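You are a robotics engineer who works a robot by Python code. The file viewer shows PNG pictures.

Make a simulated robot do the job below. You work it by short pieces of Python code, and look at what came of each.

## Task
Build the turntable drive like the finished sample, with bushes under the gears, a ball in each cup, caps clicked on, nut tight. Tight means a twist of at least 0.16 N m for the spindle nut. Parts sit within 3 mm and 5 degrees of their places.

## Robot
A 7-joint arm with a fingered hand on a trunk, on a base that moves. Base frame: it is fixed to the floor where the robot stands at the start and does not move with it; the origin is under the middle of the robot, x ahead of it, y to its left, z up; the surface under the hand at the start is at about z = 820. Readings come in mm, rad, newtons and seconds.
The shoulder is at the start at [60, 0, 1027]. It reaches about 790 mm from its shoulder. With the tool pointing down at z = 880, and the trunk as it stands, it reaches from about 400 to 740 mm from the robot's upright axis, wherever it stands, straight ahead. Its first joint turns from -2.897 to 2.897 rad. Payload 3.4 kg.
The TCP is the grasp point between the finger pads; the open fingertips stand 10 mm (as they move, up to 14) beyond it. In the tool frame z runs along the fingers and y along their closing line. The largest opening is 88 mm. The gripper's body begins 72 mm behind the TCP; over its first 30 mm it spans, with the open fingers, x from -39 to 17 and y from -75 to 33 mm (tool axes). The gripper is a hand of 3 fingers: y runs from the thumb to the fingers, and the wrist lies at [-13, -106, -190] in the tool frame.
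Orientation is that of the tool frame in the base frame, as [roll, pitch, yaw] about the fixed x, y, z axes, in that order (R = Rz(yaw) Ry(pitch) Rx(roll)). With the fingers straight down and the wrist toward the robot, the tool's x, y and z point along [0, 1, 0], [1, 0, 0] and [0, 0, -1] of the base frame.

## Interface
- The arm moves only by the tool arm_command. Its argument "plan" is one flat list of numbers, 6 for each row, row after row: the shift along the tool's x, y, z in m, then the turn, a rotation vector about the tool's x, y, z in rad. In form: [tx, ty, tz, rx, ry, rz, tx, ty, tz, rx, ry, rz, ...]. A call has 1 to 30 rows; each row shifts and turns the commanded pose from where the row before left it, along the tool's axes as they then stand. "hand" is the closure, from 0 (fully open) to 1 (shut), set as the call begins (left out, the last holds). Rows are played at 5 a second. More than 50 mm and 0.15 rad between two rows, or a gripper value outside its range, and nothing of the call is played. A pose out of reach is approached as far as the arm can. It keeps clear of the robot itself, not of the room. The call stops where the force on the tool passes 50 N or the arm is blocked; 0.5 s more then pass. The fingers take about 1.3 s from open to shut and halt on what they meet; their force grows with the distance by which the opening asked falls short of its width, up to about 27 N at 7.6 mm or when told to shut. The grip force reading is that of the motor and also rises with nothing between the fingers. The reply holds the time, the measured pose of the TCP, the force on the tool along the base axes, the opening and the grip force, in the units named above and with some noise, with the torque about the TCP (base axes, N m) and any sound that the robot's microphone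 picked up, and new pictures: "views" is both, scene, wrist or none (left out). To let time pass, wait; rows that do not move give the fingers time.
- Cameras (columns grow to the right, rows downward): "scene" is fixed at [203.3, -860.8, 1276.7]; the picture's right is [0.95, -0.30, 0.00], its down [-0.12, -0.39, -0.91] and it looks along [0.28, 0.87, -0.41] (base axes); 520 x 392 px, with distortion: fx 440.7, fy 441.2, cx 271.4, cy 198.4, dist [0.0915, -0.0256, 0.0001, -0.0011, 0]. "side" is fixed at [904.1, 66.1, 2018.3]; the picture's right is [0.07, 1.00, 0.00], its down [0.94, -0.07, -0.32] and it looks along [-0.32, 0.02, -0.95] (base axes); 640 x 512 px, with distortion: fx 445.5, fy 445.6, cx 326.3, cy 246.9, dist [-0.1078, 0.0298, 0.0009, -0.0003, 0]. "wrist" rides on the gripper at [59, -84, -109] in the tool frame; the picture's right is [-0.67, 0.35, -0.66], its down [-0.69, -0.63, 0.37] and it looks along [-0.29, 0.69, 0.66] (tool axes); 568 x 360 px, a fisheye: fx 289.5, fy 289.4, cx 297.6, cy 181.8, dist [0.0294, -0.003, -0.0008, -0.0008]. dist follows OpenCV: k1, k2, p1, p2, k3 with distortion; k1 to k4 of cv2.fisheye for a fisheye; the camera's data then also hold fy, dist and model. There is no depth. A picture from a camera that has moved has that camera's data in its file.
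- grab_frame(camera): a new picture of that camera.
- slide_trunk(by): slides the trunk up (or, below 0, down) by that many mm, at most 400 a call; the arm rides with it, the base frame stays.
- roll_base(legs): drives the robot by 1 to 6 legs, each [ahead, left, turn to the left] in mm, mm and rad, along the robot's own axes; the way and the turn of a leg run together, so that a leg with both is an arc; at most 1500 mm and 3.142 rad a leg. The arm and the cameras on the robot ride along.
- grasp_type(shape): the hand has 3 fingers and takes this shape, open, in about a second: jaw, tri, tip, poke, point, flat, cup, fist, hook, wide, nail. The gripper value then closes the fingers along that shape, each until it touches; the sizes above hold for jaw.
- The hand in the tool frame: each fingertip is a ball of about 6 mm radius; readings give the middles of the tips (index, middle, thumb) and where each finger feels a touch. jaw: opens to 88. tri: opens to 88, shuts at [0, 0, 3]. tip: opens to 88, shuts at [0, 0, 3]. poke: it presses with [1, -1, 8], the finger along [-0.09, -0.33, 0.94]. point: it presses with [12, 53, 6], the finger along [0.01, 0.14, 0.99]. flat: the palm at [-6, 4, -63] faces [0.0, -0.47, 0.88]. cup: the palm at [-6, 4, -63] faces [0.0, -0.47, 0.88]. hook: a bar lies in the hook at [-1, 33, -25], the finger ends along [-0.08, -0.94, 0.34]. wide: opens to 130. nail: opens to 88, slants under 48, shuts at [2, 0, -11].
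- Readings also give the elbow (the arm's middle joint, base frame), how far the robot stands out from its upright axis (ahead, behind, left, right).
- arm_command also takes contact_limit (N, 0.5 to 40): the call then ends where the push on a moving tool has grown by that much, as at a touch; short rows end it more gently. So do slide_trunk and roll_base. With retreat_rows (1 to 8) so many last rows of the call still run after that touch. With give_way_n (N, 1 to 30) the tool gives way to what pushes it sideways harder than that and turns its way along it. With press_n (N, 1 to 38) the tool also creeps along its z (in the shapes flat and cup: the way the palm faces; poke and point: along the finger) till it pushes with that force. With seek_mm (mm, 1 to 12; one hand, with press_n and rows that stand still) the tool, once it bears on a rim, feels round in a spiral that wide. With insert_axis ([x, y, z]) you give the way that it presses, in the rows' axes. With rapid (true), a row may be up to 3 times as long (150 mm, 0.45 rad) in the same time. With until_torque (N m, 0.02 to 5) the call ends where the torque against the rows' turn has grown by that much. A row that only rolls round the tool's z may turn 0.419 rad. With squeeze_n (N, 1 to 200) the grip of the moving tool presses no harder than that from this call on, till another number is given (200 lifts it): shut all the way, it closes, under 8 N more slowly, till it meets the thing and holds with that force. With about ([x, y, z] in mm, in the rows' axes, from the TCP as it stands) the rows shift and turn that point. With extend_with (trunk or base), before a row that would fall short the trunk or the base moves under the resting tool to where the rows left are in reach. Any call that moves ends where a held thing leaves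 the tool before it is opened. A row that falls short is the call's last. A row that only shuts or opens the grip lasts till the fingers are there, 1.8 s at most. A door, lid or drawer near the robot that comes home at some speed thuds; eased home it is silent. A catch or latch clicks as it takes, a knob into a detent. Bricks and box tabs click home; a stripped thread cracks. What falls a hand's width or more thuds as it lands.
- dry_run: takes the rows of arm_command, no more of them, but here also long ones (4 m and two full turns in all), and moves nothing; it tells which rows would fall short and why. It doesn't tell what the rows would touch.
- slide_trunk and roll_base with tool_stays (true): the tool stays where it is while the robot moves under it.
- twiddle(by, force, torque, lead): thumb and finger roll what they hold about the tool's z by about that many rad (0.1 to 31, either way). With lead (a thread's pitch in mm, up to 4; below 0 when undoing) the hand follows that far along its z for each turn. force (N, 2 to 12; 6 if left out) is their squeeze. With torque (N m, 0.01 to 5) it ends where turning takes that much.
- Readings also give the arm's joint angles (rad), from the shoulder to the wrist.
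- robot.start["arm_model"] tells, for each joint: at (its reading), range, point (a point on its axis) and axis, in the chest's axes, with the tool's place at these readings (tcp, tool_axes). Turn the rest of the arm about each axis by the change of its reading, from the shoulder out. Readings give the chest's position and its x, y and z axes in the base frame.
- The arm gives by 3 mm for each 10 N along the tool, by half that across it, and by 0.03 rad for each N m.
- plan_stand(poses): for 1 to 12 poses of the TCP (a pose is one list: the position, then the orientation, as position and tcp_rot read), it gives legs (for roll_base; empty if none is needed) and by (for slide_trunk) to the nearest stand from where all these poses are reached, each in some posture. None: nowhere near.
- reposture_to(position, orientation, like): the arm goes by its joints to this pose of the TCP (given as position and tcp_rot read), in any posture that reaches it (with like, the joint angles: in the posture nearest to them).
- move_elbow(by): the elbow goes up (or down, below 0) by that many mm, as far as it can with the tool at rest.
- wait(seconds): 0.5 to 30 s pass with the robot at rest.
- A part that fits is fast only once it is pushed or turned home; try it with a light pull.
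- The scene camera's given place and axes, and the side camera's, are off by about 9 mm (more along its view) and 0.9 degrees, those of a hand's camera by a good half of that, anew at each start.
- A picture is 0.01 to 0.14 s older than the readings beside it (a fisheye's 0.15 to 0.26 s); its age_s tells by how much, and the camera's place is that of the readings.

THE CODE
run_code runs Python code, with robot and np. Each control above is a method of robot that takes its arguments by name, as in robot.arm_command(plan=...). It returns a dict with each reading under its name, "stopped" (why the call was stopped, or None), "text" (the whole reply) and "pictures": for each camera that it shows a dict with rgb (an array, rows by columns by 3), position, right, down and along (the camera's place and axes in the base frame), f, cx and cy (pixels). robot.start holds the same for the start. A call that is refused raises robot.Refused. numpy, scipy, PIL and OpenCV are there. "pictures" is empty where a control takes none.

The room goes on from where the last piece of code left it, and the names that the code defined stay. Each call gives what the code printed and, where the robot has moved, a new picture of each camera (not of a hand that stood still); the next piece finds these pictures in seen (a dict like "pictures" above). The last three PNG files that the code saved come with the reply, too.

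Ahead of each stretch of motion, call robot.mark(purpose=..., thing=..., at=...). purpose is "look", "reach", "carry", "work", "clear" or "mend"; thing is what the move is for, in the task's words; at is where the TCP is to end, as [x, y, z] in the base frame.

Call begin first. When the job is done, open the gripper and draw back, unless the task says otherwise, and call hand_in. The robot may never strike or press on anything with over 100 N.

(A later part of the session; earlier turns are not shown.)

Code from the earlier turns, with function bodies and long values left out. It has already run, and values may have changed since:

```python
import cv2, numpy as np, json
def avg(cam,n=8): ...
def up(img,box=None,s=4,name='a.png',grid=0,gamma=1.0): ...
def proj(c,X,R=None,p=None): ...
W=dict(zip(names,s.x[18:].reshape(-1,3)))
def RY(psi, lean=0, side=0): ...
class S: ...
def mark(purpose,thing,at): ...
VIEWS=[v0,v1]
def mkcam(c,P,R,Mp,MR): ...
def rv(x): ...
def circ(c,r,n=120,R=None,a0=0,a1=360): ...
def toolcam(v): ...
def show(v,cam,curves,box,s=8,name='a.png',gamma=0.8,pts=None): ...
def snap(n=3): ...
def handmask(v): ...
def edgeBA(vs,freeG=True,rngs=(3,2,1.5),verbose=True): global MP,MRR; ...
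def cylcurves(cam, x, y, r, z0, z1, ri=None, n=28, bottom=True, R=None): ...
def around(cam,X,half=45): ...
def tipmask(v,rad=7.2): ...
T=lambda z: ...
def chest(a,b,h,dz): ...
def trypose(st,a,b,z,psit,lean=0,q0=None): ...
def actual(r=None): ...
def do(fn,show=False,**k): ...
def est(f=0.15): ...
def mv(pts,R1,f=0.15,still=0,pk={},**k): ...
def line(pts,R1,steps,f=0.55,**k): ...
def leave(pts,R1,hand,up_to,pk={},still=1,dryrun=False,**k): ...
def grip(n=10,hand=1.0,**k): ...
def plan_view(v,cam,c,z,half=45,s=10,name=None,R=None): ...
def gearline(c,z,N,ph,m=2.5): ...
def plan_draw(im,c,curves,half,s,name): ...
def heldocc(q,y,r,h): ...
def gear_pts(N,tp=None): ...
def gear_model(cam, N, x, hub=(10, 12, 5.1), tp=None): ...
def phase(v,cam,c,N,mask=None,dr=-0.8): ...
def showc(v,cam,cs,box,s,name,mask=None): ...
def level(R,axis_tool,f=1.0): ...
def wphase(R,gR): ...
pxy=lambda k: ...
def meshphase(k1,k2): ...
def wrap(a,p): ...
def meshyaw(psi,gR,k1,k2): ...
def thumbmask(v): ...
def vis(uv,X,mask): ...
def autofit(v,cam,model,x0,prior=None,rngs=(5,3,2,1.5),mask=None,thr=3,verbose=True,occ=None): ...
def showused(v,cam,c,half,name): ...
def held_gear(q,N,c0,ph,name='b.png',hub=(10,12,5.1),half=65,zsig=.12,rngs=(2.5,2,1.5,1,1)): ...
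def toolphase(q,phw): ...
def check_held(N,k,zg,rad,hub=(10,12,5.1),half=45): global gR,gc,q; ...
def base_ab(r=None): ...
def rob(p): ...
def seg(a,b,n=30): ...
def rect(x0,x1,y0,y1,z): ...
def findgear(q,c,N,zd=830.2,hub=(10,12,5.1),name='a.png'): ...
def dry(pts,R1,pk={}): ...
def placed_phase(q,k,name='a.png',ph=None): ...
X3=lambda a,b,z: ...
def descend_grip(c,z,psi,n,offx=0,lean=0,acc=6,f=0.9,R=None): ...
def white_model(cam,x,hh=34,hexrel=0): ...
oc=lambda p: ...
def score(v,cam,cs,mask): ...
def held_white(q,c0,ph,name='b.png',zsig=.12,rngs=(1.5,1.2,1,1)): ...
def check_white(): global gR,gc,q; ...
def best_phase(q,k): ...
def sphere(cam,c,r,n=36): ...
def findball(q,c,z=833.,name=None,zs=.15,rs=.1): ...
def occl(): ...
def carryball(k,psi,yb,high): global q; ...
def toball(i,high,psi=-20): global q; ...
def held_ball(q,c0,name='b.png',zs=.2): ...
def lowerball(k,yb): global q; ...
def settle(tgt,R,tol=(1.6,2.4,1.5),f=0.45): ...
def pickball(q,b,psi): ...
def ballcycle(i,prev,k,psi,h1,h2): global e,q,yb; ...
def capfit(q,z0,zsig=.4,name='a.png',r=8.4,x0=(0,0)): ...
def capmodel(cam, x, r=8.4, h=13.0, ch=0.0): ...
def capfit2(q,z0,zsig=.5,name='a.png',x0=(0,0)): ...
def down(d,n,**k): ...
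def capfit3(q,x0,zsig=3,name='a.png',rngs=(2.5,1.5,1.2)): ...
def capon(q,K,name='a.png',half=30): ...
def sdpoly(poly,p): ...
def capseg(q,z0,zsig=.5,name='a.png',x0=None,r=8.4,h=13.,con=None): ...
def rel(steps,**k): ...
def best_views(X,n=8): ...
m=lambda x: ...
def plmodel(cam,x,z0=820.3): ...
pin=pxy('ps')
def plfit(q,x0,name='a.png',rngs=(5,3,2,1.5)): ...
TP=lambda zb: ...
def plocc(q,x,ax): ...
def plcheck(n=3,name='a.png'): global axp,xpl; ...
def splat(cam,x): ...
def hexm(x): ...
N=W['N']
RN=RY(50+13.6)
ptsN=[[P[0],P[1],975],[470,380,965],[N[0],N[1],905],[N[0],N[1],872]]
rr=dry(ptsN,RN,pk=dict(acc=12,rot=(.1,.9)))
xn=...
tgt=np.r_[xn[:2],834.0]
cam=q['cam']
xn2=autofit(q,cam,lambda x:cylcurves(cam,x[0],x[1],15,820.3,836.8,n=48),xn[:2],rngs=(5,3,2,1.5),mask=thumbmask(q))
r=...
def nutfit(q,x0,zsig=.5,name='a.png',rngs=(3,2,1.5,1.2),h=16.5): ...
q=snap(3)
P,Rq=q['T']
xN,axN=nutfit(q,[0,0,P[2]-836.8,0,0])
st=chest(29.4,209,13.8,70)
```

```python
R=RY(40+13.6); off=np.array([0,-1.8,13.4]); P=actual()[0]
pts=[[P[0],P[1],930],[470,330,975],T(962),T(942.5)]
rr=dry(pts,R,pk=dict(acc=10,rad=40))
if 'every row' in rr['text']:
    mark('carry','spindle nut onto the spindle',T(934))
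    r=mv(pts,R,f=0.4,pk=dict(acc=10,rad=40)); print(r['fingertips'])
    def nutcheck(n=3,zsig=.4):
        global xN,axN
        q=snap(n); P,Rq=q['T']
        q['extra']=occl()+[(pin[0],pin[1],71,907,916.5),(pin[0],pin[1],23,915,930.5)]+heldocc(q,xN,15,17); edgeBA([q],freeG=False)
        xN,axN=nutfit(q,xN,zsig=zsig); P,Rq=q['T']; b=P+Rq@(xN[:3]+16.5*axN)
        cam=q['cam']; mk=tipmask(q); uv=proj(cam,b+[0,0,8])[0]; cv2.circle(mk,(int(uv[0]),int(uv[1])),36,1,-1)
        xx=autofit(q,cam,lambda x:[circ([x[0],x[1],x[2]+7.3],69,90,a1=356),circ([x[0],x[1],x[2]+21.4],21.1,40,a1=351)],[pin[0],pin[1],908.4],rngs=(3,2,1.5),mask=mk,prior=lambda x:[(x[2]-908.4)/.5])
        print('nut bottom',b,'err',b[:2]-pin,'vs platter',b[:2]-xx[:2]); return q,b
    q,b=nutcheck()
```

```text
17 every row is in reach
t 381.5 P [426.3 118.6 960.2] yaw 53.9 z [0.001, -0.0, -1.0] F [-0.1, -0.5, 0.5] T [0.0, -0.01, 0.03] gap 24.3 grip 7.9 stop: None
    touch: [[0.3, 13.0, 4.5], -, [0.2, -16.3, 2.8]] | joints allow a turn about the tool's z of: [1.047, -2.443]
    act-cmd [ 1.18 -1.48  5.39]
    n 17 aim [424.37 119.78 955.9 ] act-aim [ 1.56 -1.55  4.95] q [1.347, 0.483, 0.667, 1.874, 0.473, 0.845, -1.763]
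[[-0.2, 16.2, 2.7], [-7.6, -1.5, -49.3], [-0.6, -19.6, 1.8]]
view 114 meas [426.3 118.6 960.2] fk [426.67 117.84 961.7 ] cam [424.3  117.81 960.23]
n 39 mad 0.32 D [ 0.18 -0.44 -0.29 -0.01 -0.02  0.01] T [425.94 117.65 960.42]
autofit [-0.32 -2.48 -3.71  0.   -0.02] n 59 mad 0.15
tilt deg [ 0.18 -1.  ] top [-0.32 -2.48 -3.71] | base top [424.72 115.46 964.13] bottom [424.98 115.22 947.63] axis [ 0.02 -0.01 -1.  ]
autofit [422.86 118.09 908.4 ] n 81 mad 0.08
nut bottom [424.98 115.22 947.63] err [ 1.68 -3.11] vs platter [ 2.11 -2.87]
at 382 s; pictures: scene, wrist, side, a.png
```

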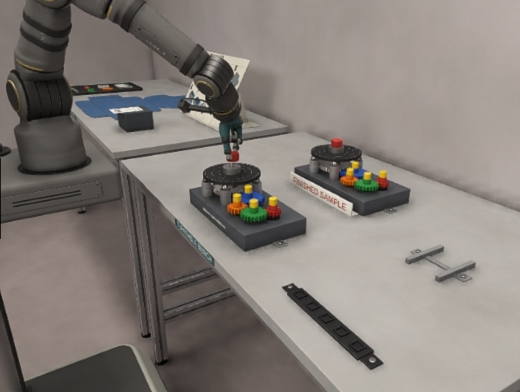

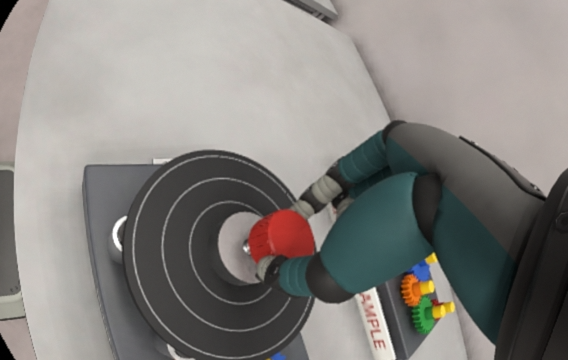

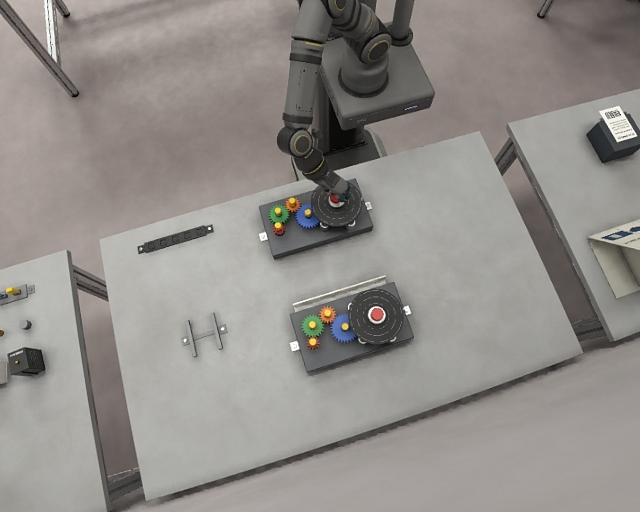

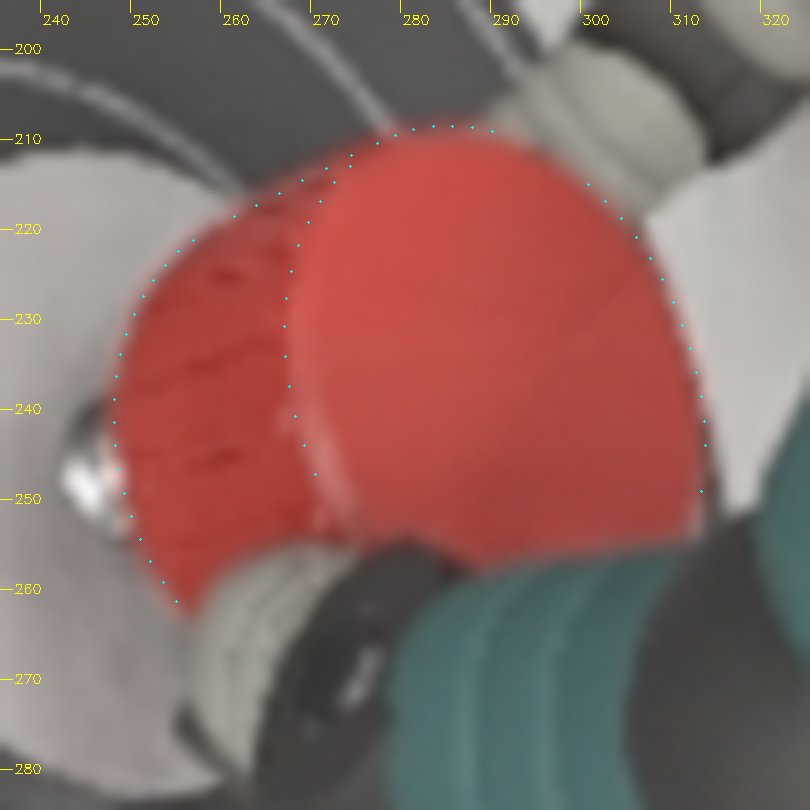

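```python
off=xN[:3]+16.5*axN; off[:2]+=[-.1,-.1]; print(off)
r=line([T(940.8)],R,[3],f=0.65,contact_limit=4)
q,b=nutcheck()
```

```text
[-0.71 -2.64 12.79]
t 382.6 P [425.2 120.2 954.2] yaw 53.9 z [0.001, -0.0, -1.0] F [0.7, 1.3, -0.5] T [-0.02, 0.0, 0.0] gap 24.2 grip 8.0 stop: None
    touch: [[0.5, 12.7, 4.5], -, [0.9, -15.2, 3.1]] | joints allow a turn about the tool's z of: [1.047, -2.443]
    act-cmd [ 0.99 -1.52  3.65]
    aim [424.3  120.87 953.59] act-aim [ 0.34 -0.32  0.96]
view 115 meas [425.2 120.2 954.2] fk [425.16 120.89 955.1 ] cam [423.54 119.38 953.58]
n 35 mad 0.41 D [ 0.36  0.39 -0.07 -0.   -0.02 -0.01] T [425.   120.54 954.22]
autofit [-0.49 -2.56 -4.11  0.01 -0.02] n 59 mad 0.18
tilt deg [ 0.5  -1.24] top [-0.49 -2.56 -4.11] | base top [423.87 118.19 958.33] bottom [424.12 117.84 941.84] axis [ 0.01 -0.02 -1.  ]
autofit [422.85 117.7  908.3 ] n 80 mad 0.08
nut bottom [424.12 117.84 941.84] err [ 0.82 -0.49] vs platter [1.27 0.15]
at 383 s; pictures: scene, wrist, side, a.png
```

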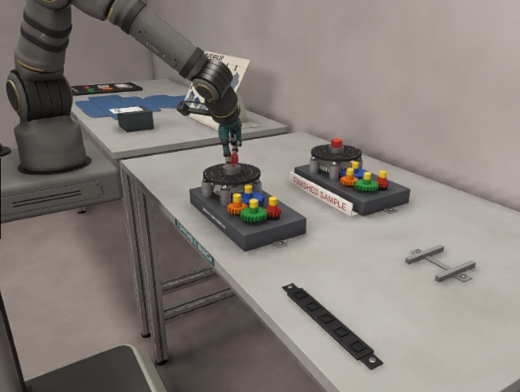

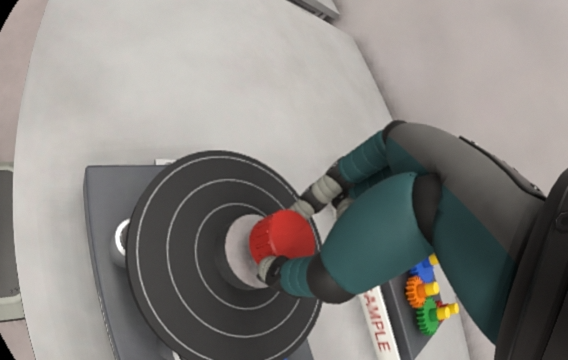

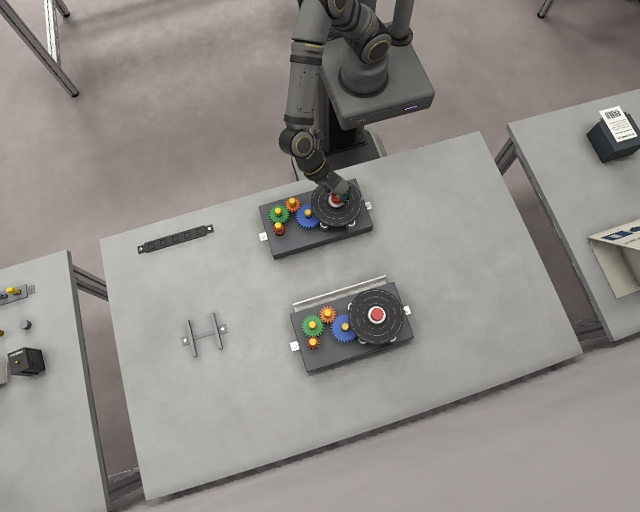

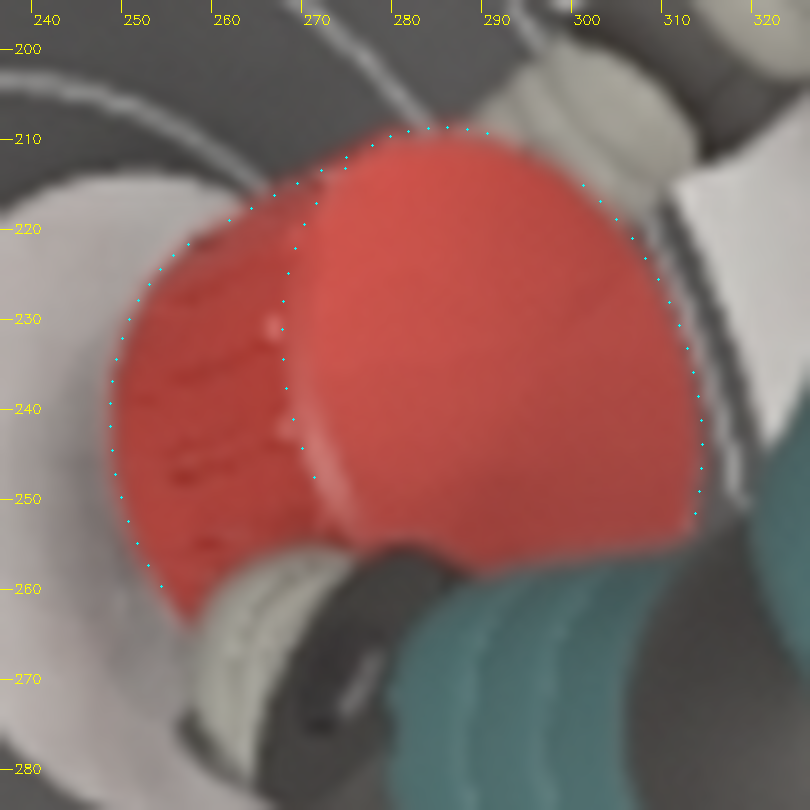

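```python
r=rel([[-1.2,0.1,-1.5]]+[[0,0,-2]]*5,contact_limit=3)
xN[2]=-3.6; q,b=nutcheck(); print(r['fingertips'])
```

```text
t 384.0 P [422.9 121.1 950.4] yaw 53.9 z [0.001, -0.0, -1.0] F [0.8, -1.3, 1.4] T [0.0, -0.01, -0.02] gap 24.1 grip 7.3 stop: stopped in row 5: the force on the tool changed by as much as was asked; the commanded pose now lies on the row's line, as far along as the tool got
    touch: [[-0.4, 12.8, 4.0], -, [-0.6, -16.4, 3.5]] | joints allow a turn about the tool's z of: [1.047, -2.443] | stopped in row 5: the force on the tool changed by as much as was asked; the commanded pose now lies on the row's line, as far along as the tool got
    cmd reset; act-cmd [ 0.09 -0.92 11.09]
view 116 meas [422.9 121.1 950.4] fk [423.26 121.4  950.78] cam [421.51 119.96 948.83]
n 37 mad 0.41 D [ 0.4  -0.1  -0.25 -0.   -0.03 -0.  ] T [422.95 120.72 949.76]
autofit [-1.42 -2.71 -3.96 -0.01 -0.01] n 58 mad 0.12
tilt deg [-0.41 -0.6 ] top [-1.42 -2.71 -3.96] | base top [422.49 117.7  953.72] bottom [422.75 117.67 937.22] axis [ 0.02 -0.   -1.  ]
autofit [422.83 117.73 908.79] n 75 mad 0.09
nut bottom [422.75 117.67 937.22] err [-0.55 -0.65] vs platter [-0.08 -0.05]
[[-0.2, 16.2, 2.7], [-7.6, -1.5, -49.3], [-1.6, -21.0, 1.9]]
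at 384 s; pictures: scene, wrist, side, a.png
```

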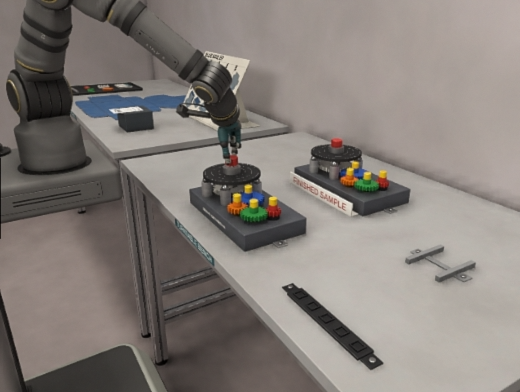

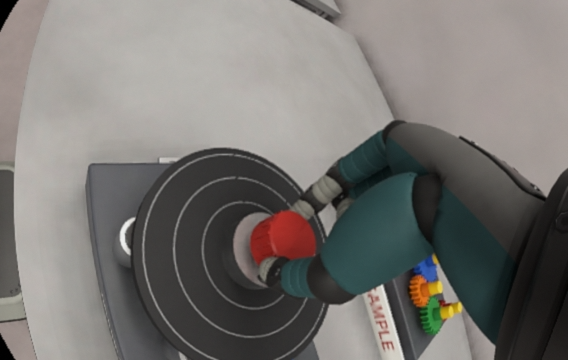

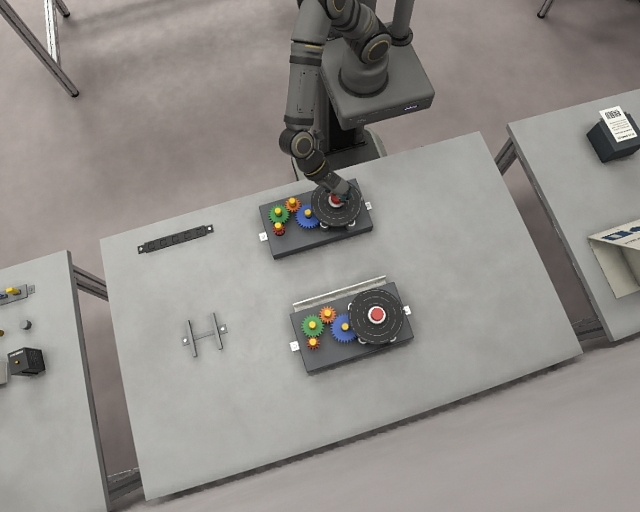

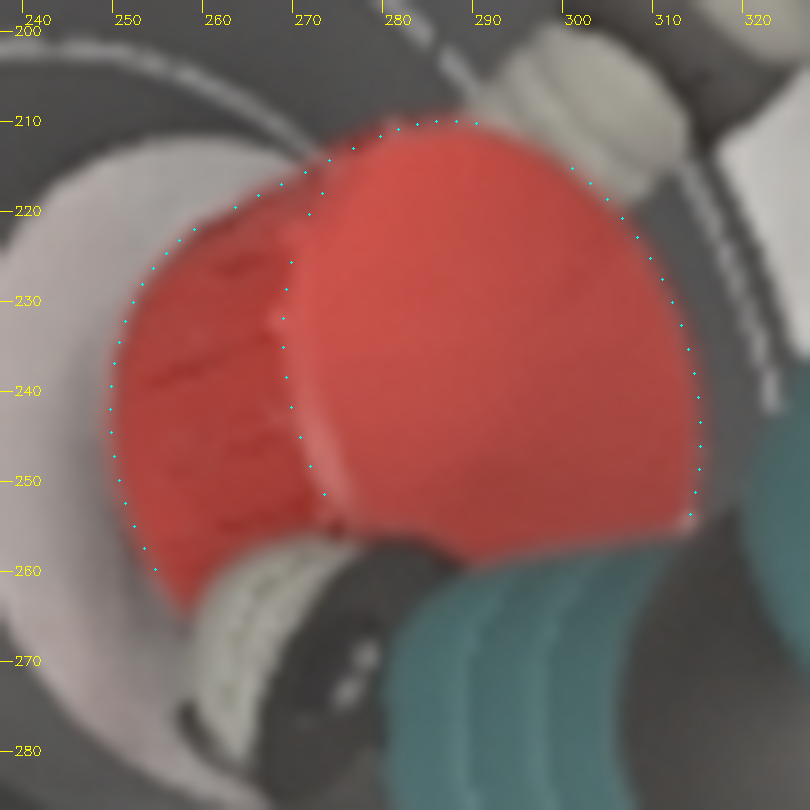

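```python
mark('work','screw the spindle nut on',np.r_[pin,944])
P0_=actual()[0]
pl=[-0.0007,0,0,0,0,0.1]+[0,0,0,0,0,0.13]*3
r=do('arm_command',plan=pl,about=[-1.3,-2.3,0.],press_n=3,until_torque=0.15)
print(r['text'].split('joint angles')[0])
xN[2]=-3.8; q,b=nutcheck()
```

```text
t 385.4 P [424.5 120.7 949.8] yaw 25.7 z [0.001, 0.004, -1.0] F [-1.6, -0.7, 3.4] T [0.04, -0.03, 0.0] gap 23.1 grip 8.3 stop: None
    touch: [[0.1, 12.9, 4.1], -, [-1.3, -16.5, 3.1]] | joints allow a turn about the tool's z of: [0.524, -2.967]
    cmd reset; act-cmd [ 0.96 -0.1  -0.42]
t: 385.4
position: [424.5, 120.7, 949.8]
tcp_rot: [3.139, -0.003, 2.019]
wrist_force: [-1.6, -0.7, 3.4]
torque: [0.04, -0.03, 0.0]
finger_gap: 23.1
grip_force: 8.3
shape: tip
fingertips: [[-0.2, 16.2, 2.7], [-7.6, -1.5, -49.3], [-1.6, -21.0, 1.9]]
touch: [[0.1, 12.9, 4.1], -, [-1.3, -16.5, 3.1]]

view 117 meas [424.5 120.7 949.8] fk [424.71 120.78 950.56] cam [422.52 119.89 949.41]
n 46 mad 0.44 D [ 0.74 -0.44  0.14 -0.01 -0.01  0.01] T [424.65 120.01 950.06]
autofit [-1.1  -3.43 -4.32  0.   -0.02] n 61 mad 0.17
tilt deg [ 0.1  -0.96] top [-1.1  -3.43 -4.32] | base top [422.03 117.52 954.38] bottom [422.12 117.32 937.88] axis [ 0.01 -0.01 -1.  ]
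autofit [422.66 117.19 909.15] n 75 mad 0.11
nut bottom [422.12 117.32 937.88] err [-1.19 -1.01] vs platter [-0.54  0.13]
at 385 s; pictures: scene, wrist, side, a.png
```

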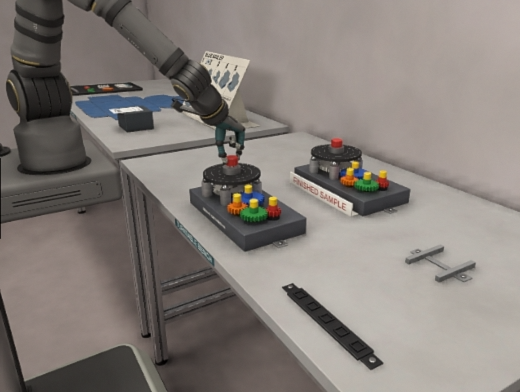

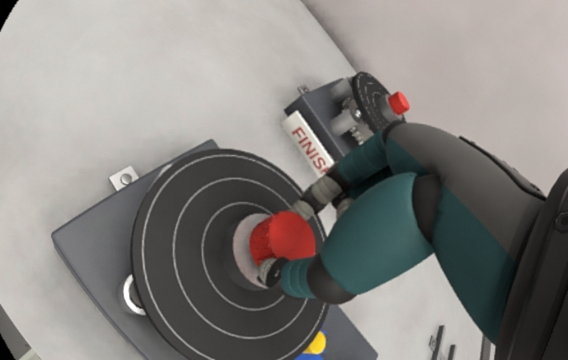

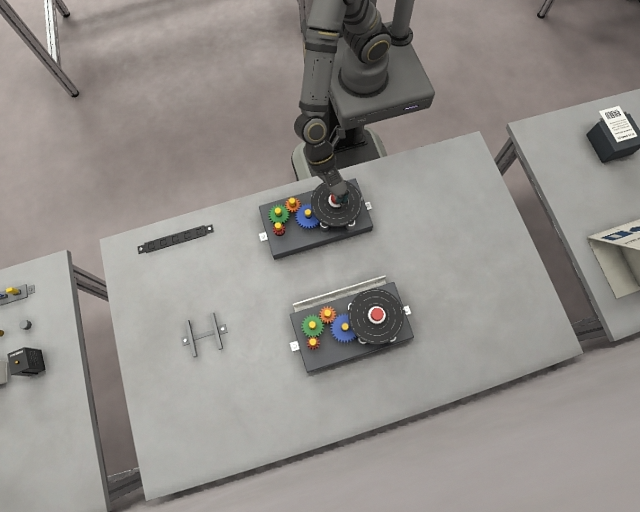

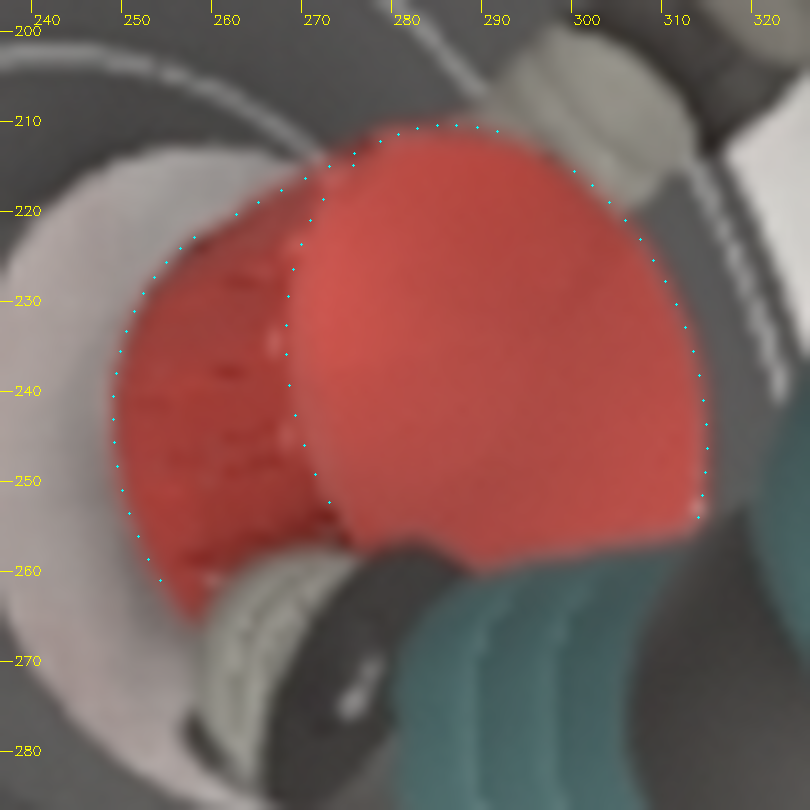

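```python
r=do('twiddle',by=3.2,force=6,torque=0.22,lead=3.0)
print(r['text'].split('joint angles')[0]); print([(k,r[k]) for k in r if k not in ('text','pictures','position','tcp_rot','joint angles','chest axes','chest position','stands out')])
xN[2]=-3.8; q,b=nutcheck(zsig=1.5)
```

```text
t 398.1 P [424.6 120.7 947.5] yaw 25.7 z [-0.001, 0.003, -1.0] F [0.1, -0.2, -0.1] T [-0.01, 0.01, 0.01] gap 29.2 grip 0.0 stop: None
    fingers rolled: 3.159 | strokes: 6
t: 398.1
position: [424.6, 120.7, 947.5]
tcp_rot: [3.141, -0.003, 2.019]
wrist_force: [0.1, -0.2, -0.1]
torque: [-0.01, 0.01, 0.01]
finger_gap: 29.2
grip_force: 0.0
shape: tip
fingertips: [[7.3, 20.3, 4.1], [-6.8, -1.2, -42.7], [-8.3, -22.9, 3.0]]

[('stopped', None), ('t', 398.1), ('wrist_force', [0.1, -0.2, -0.1]), ('torque', [-0.01, 0.01, 0.01]), ('finger_gap', 29.2), ('grip_force', 0.0), ('shape', 'tip'), ('fingertips', [[7.3, 20.3, 4.1], [-6.8, -1.2, -42.7], [-8.3, -22.9, 3.0]]), ('elbow', [106.1, 135.2, 1336.9]), ('trunk travel left (down, up)', [-571.0, 19.0]), ('robot x, y, heading', [-20.1, 208.8, 0.239]), ('fingers rolled', 3.159), ('strokes', 6)]
view 118 meas [424.6 120.7 947.5] fk [424.88 120.77 949.  ] cam [422.81 120.84 947.33]
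n 43 mad 0.49 D [ 0.65 -0.57 -0.52 -0.03 -0.03 -0.01] T [424.75 120.2  947.42]
autofit [-1.17 -3.45 -5.16  0.   -0.02] n 75 mad 0.14
tilt deg [ 0.12 -1.25] top [-1.17 -3.45 -5.16] | base top [422.14 117.65 952.58] bottom [422.27 117.32 936.08] axis [ 0.01 -0.02 -1.  ]
autofit [422.92 117.11 908.1 ] n 73 mad 0.08
nut bottom [422.27 117.32 936.08] err [-1.04 -1.  ] vs platter [-0.66  0.21]
at 398 s; pictures: scene, wrist, side, a.png
```

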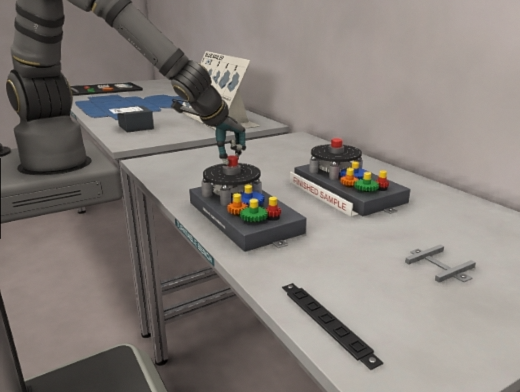

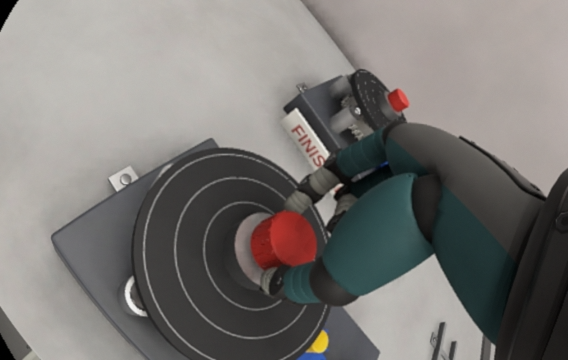

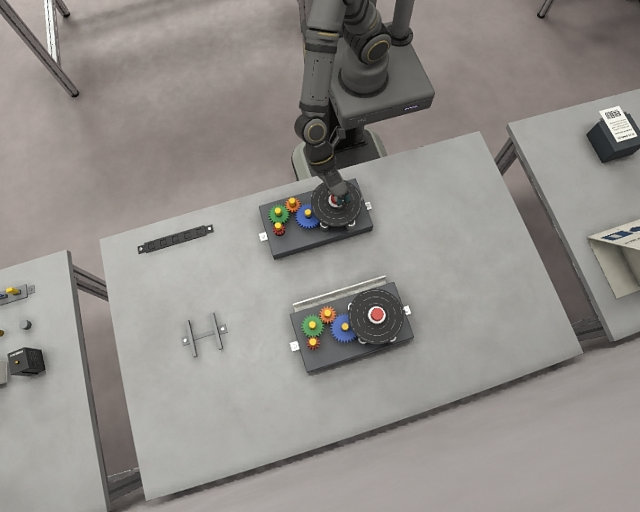

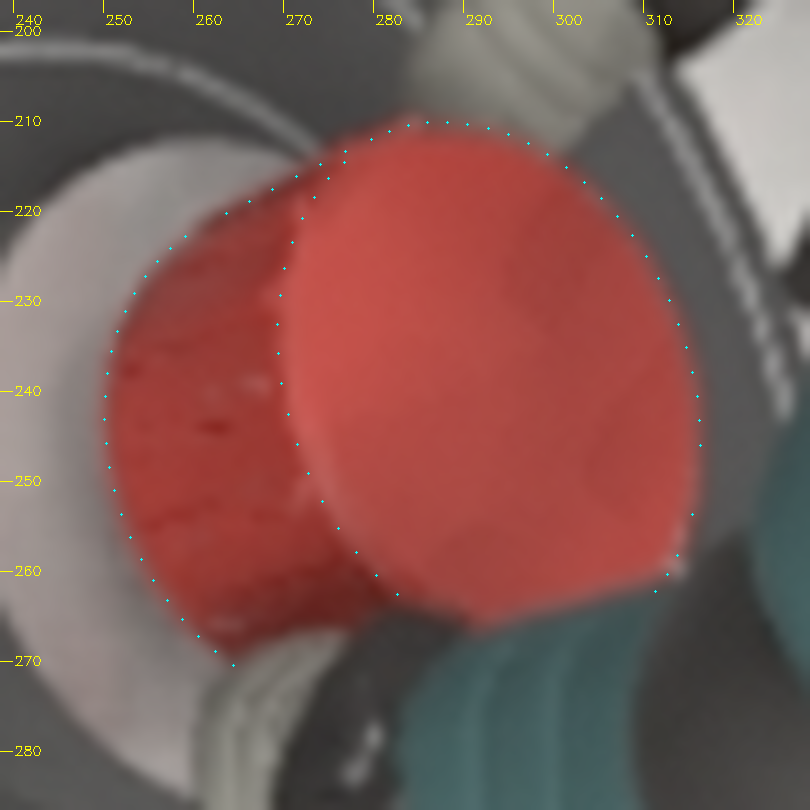

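```python
def nutgap(q,g0=6.,name=None):
    cam=q['cam']; mk=thumbmask(q); tc=toolcam(q); uv=proj(tc,q['tips'][0])[0]; cv2.line(mk,tuple(int(k) for k in uv+[2,-6]),tuple(int(k) for k in uv+[40,-35]),1,24)
    cp=np.array(cam['position']); a0=np.degrees(np.arctan2(cp[1]-pin[1],cp[0]-pin[0]))
    def m(x):
        zh=x[2]+21.4
        return [circ([x[0],x[1],x[2]+7.3],69,50,a0=a0+55,a1=a0+130),circ([x[0],x[1],x[2]+7.3],69,30,a0=a0-110,a1=a0-55),circ([x[0],x[1],x[2]],69,40,a0=a0-40,a1=a0+40),circ([x[0],x[1],zh],21.1,40,a0=a0-60,a1=a0+60)]+cylcurves(cam,x[0],x[1],14.9,zh+x[3],zh+x[3]+16.4,n=48)
    x=autofit(q,cam,m,[pin[0]-.4,pin[1]-.8,908.5,g0],rngs=(3,2,1.5,1.2),mask=mk,prior=lambda x:[(x[2]-908.4)/1.])
    if name: show(q,cam,[S.used],(120,130,340,360),5,name,0.7)
    return x[3]
for i in (116,117,118): nutgap(VIEWS[i],6.5,'a.png' if i==118 else None)
```

```text
autofit [422.76 117.72 908.85   6.78] n 161 mad 0.12
autofit [422.57 117.24 909.23   6.59] n 164 mad 0.14
autofit [422.85 117.15 908.18   5.65] n 171 mad 0.10
at 398 s; pictures: a.png
```

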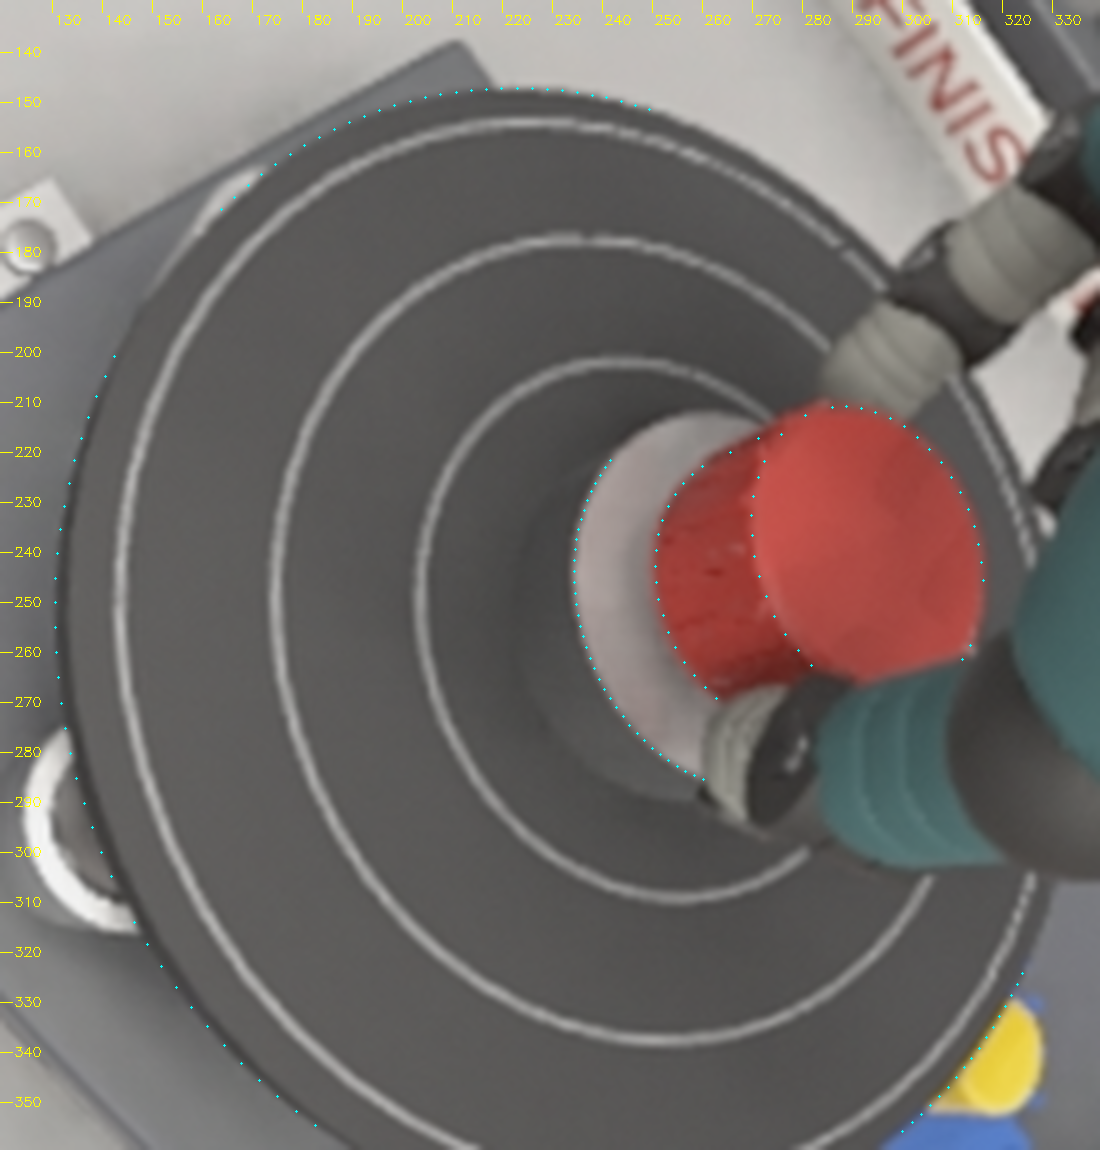

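```python
r=do('twiddle',by=16.0,force=7,torque=0.22,lead=2.0)
print([(k,r[k]) for k in r if k not in ('text','pictures','tcp_rot','joint angles','chest axes','chest position','stands out')])
q=snap(3); q['extra']=occl()+[(pin[0],pin[1],71,907,916.5),(pin[0],pin[1],23,915,955)]; edgeBA([q],freeG=False); g=nutgap(q,1.5,'a.png')
```

```text
t 497.0 P [415.6 140.7 938.4] yaw 47.0 z [-0.005, 0.009, -1.0] F [-0.3, 0.6, 0.9] T [0.01, -0.01, 0.02] gap 45.3 grip 0.0 stop: it turns too hard, or the strokes slip, at about 0.03 N m
    fingers rolled: 15.586 | strokes: 25 | stopped: it turns too hard, or the strokes slip, at about 0.03 N m
[('stopped', 'it turns too hard, or the strokes slip, at about 0.03 N m'), ('t', 497.0), ('position', [415.6, 140.7, 938.4]), ('wrist_force', [-0.3, 0.6, 0.9]), ('torque', [0.01, -0.01, 0.02]), ('finger_gap', 45.3), ('grip_force', 0.0), ('shape', 'tip'), ('fingertips', [[-0.5, 28.6, 3.3], [-7.7, -2.5, -39.7], [-1.4, -30.0, 3.5]]), ('elbow', [116.3, 114.2, 1324.0]), ('trunk travel left (down, up)', [-571.0, 19.0]), ('robot x, y, heading', [-20.1, 208.8, 0.239]), ('fingers rolled', 15.586), ('strokes', 25)]
view 119 meas [415.6 140.7 938.4] fk [415.7  141.21 939.06] cam [414.86 140.09 937.32]
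n 39 mad 0.20 D [-0.29  0.38  0.17  0.02 -0.01 -0.01] T [415.1  141.05 938.43]
autofit [423.33 118.32 909.64   0.59] n 93 mad 0.12
at 497 s; pictures: scene, wrist, side, a.png
```

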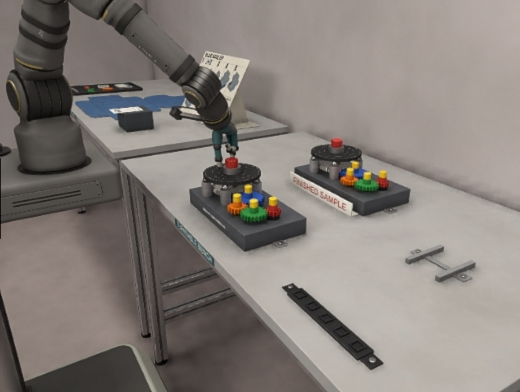

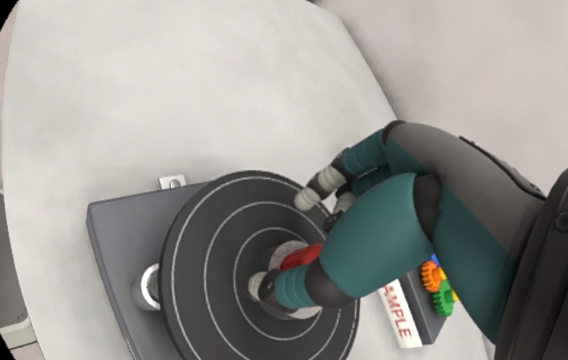

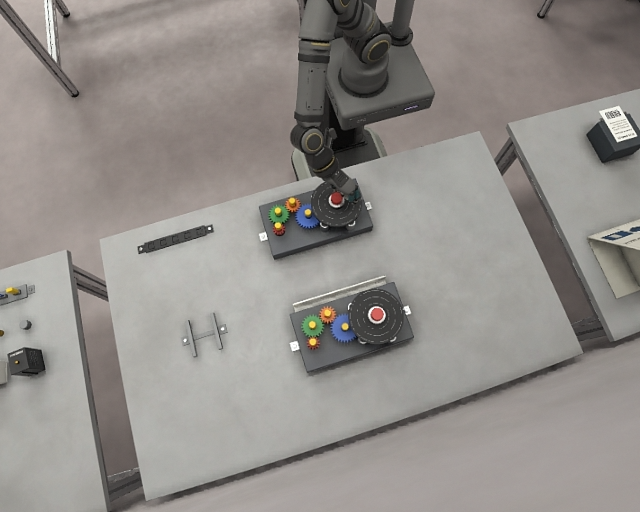

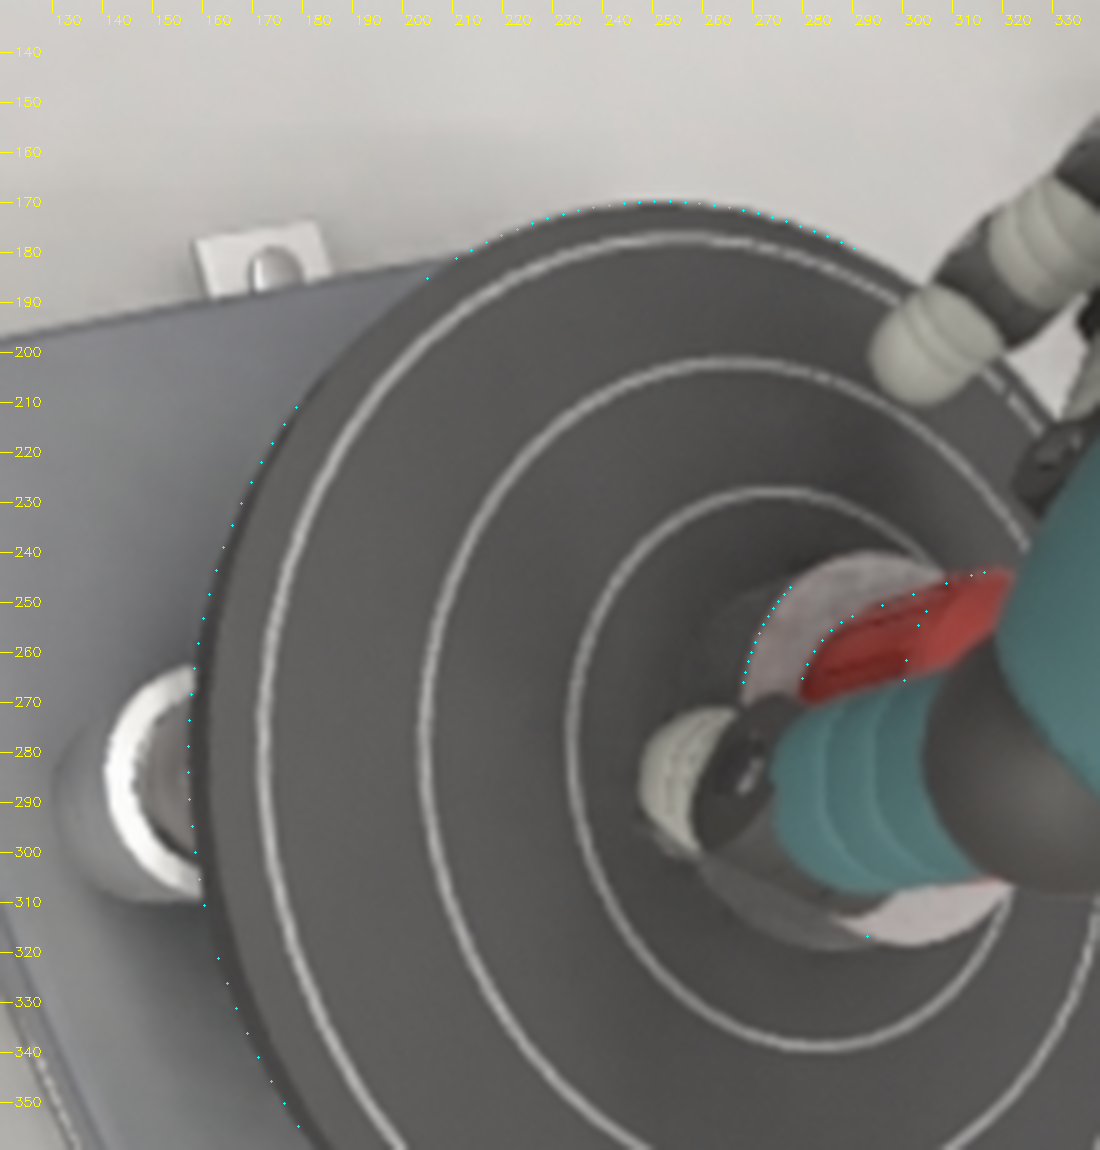

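```python
print(r['text'])
s=avg('scene',8); up(s['f32'],(185,130,385,250),6,'c.png',10,0.7)
s=avg('side',8); up(s['f32'],(250,170,390,265),9,'b.png',10,0.7)
```

```text
t: 497.0
position: [415.6, 140.7, 938.4]
tcp_rot: [3.138, -0.01, 2.391]
wrist_force: [-0.3, 0.6, 0.9]
torque: [0.01, -0.01, 0.02]
finger_gap: 45.3
grip_force: 0.0
shape: tip
fingertips: [[-0.5, 28.6, 3.3], [-7.7, -2.5, -39.7], [-1.4, -30.0, 3.5]]
joint angles: [1.344, 0.44, 0.674, 2.03, 0.592, 0.681, -1.766]
elbow: [116.3, 114.2, 1324.0]
trunk travel left (down, up): [-571.0, 19.0]
robot x, y, heading: [-20.1, 208.8, 0.239]
stands out: [447.0, 278.0, 260.0, 296.0]
chest position: [-21.9, 211.9, 1098.5]
chest axes: [[0.971, 0.239, 0.0005], [-0.239, 0.971, -0.0001], [-0.0005, 0.0, 1.0]]
fingers rolled: 15.586
strokes: 25
stopped: it turns too hard, or the strokes slip, at about 0.03 N m
at 497 s; pictures: c.png, b.png
```

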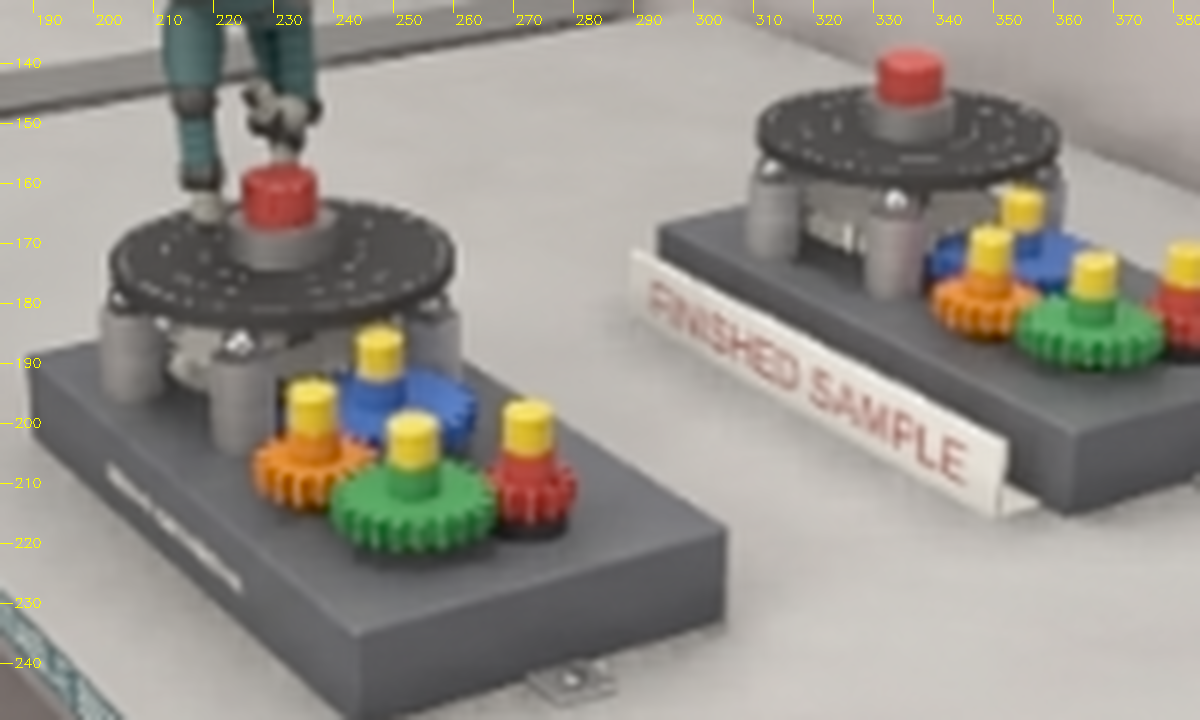

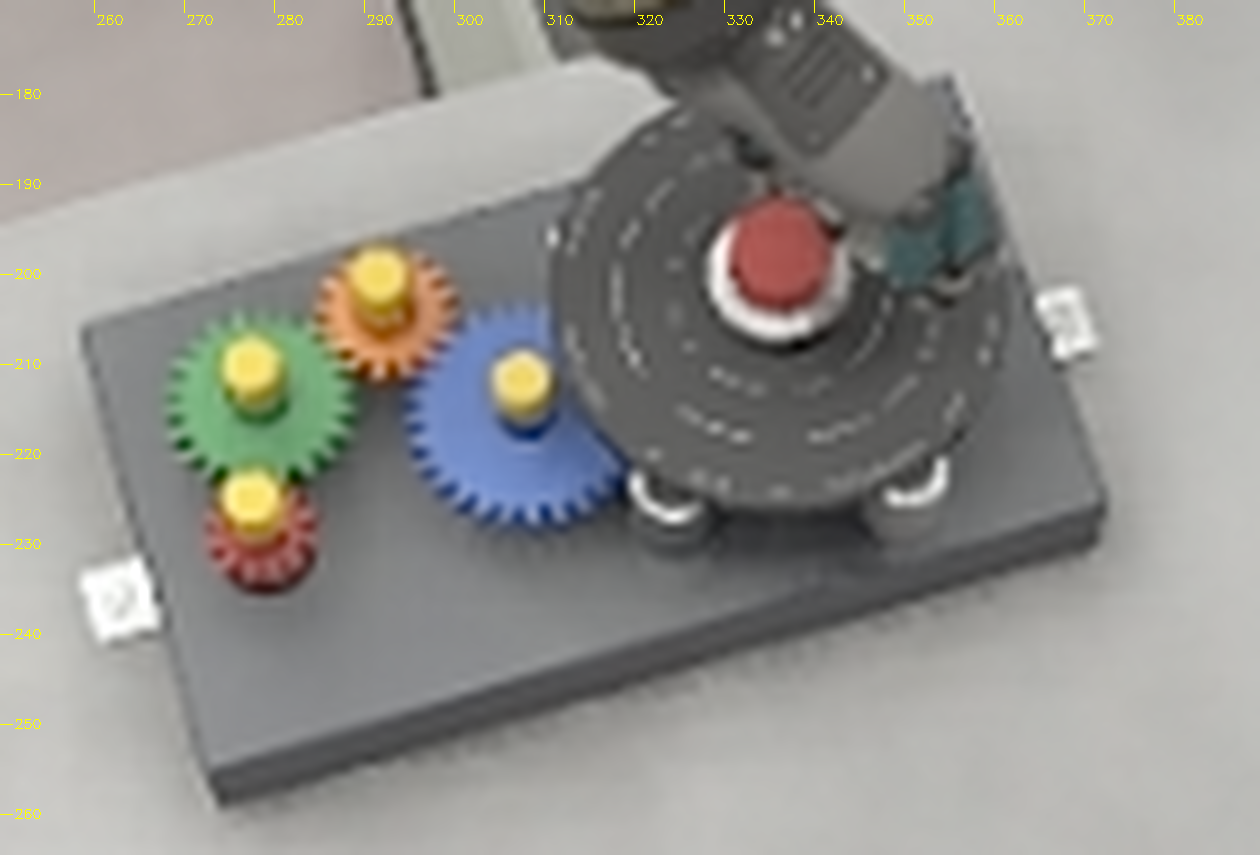

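```python
P=actual()[0]; R=RY(62); off=np.array([-1.0,-1.5,0])
mark('mend','spindle nut: the pinch slipped off, grip it anew with three fingers',T(942.5))
r=mv([[P[0],P[1],957],T(959)],R,f=0.9,pk=dict(acc=8,rad=12))
r=do('grasp_type',shape='jaw')
r=mv([T(942.8)],R,f=0.6,pk=dict(acc=5),hand=0.45)
q=snap(3); q['extra']=occl()+[(pin[0],pin[1],71,907,916.5),(pin[0],pin[1],23,915,955)]; edgeBA([q],freeG=False); g=nutgap(q,0.8,'a.png')
P,Rq=q['T']; print('nut top in tool',Rq.T@(np.r_[pin,947]-P),r['fingertips'])
```

```text
t 499.0 P [424.1 120.3 960.5] yaw 62.2 z [-0.001, 0.005, -1.0] F [0.6, -0.1, -0.5] T [-0.01, -0.03, -0.06] gap 45.3 grip 0.0 stop: None
    joints allow a turn about the tool's z of: [1.047, -2.269]
    act-cmd [0.17 0.73 1.07]
    n 7 aim [423.12 120.12 959.  ] act-aim [0.17 0.63 1.25] q [1.309, 0.527, 0.644, 1.813, 0.426, 0.946, -1.836]
t 499.9 P [424.6 119.8 960.4] yaw 62.1 z [0.001, 0.005, -1.0] F [-0.1, 0.9, 0.3] T [-0.02, 0.02, 0.0] gap 80.4 grip 0.0 stop: None
t 501.4 P [422.2 119.1 942. ] yaw 62.1 z [-0.001, -0.005, -1.0] F [0.1, -0.6, -0.5] T [-0.02, 0.03, 0.03] gap 48.8 grip 0.1 stop: None
    joints allow a turn about the tool's z of: [1.222, -2.269]
    act-cmd [-1.31 -0.52 -0.32]
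    n 4 aim [423.12 120.12 942.8 ] act-aim [-1.31 -0.52 -0.32] q [1.3, 0.56, 0.632, 1.827, 0.414, 0.901, -1.852]
view 120 meas [422.2 119.1 942. ] fk [422.53 120.09 943.17] cam [420.93 119.24 941.41]
n 39 mad 0.35 D [ 0.38  0.62 -0.29  0.   -0.03  0.01] T [422.27 120.1  941.91]
autofit [423.53 118.07 908.44   0.6 ] n 164 mad 0.18
nut top in tool [-1.75 -1.11 -5.09] [[5.0, 30.9, 3.6], [-8.9, 31.4, 3.0], [0.0, -31.0, 3.2]]
at 501 s; pictures: scene, wrist, side, a.png
```

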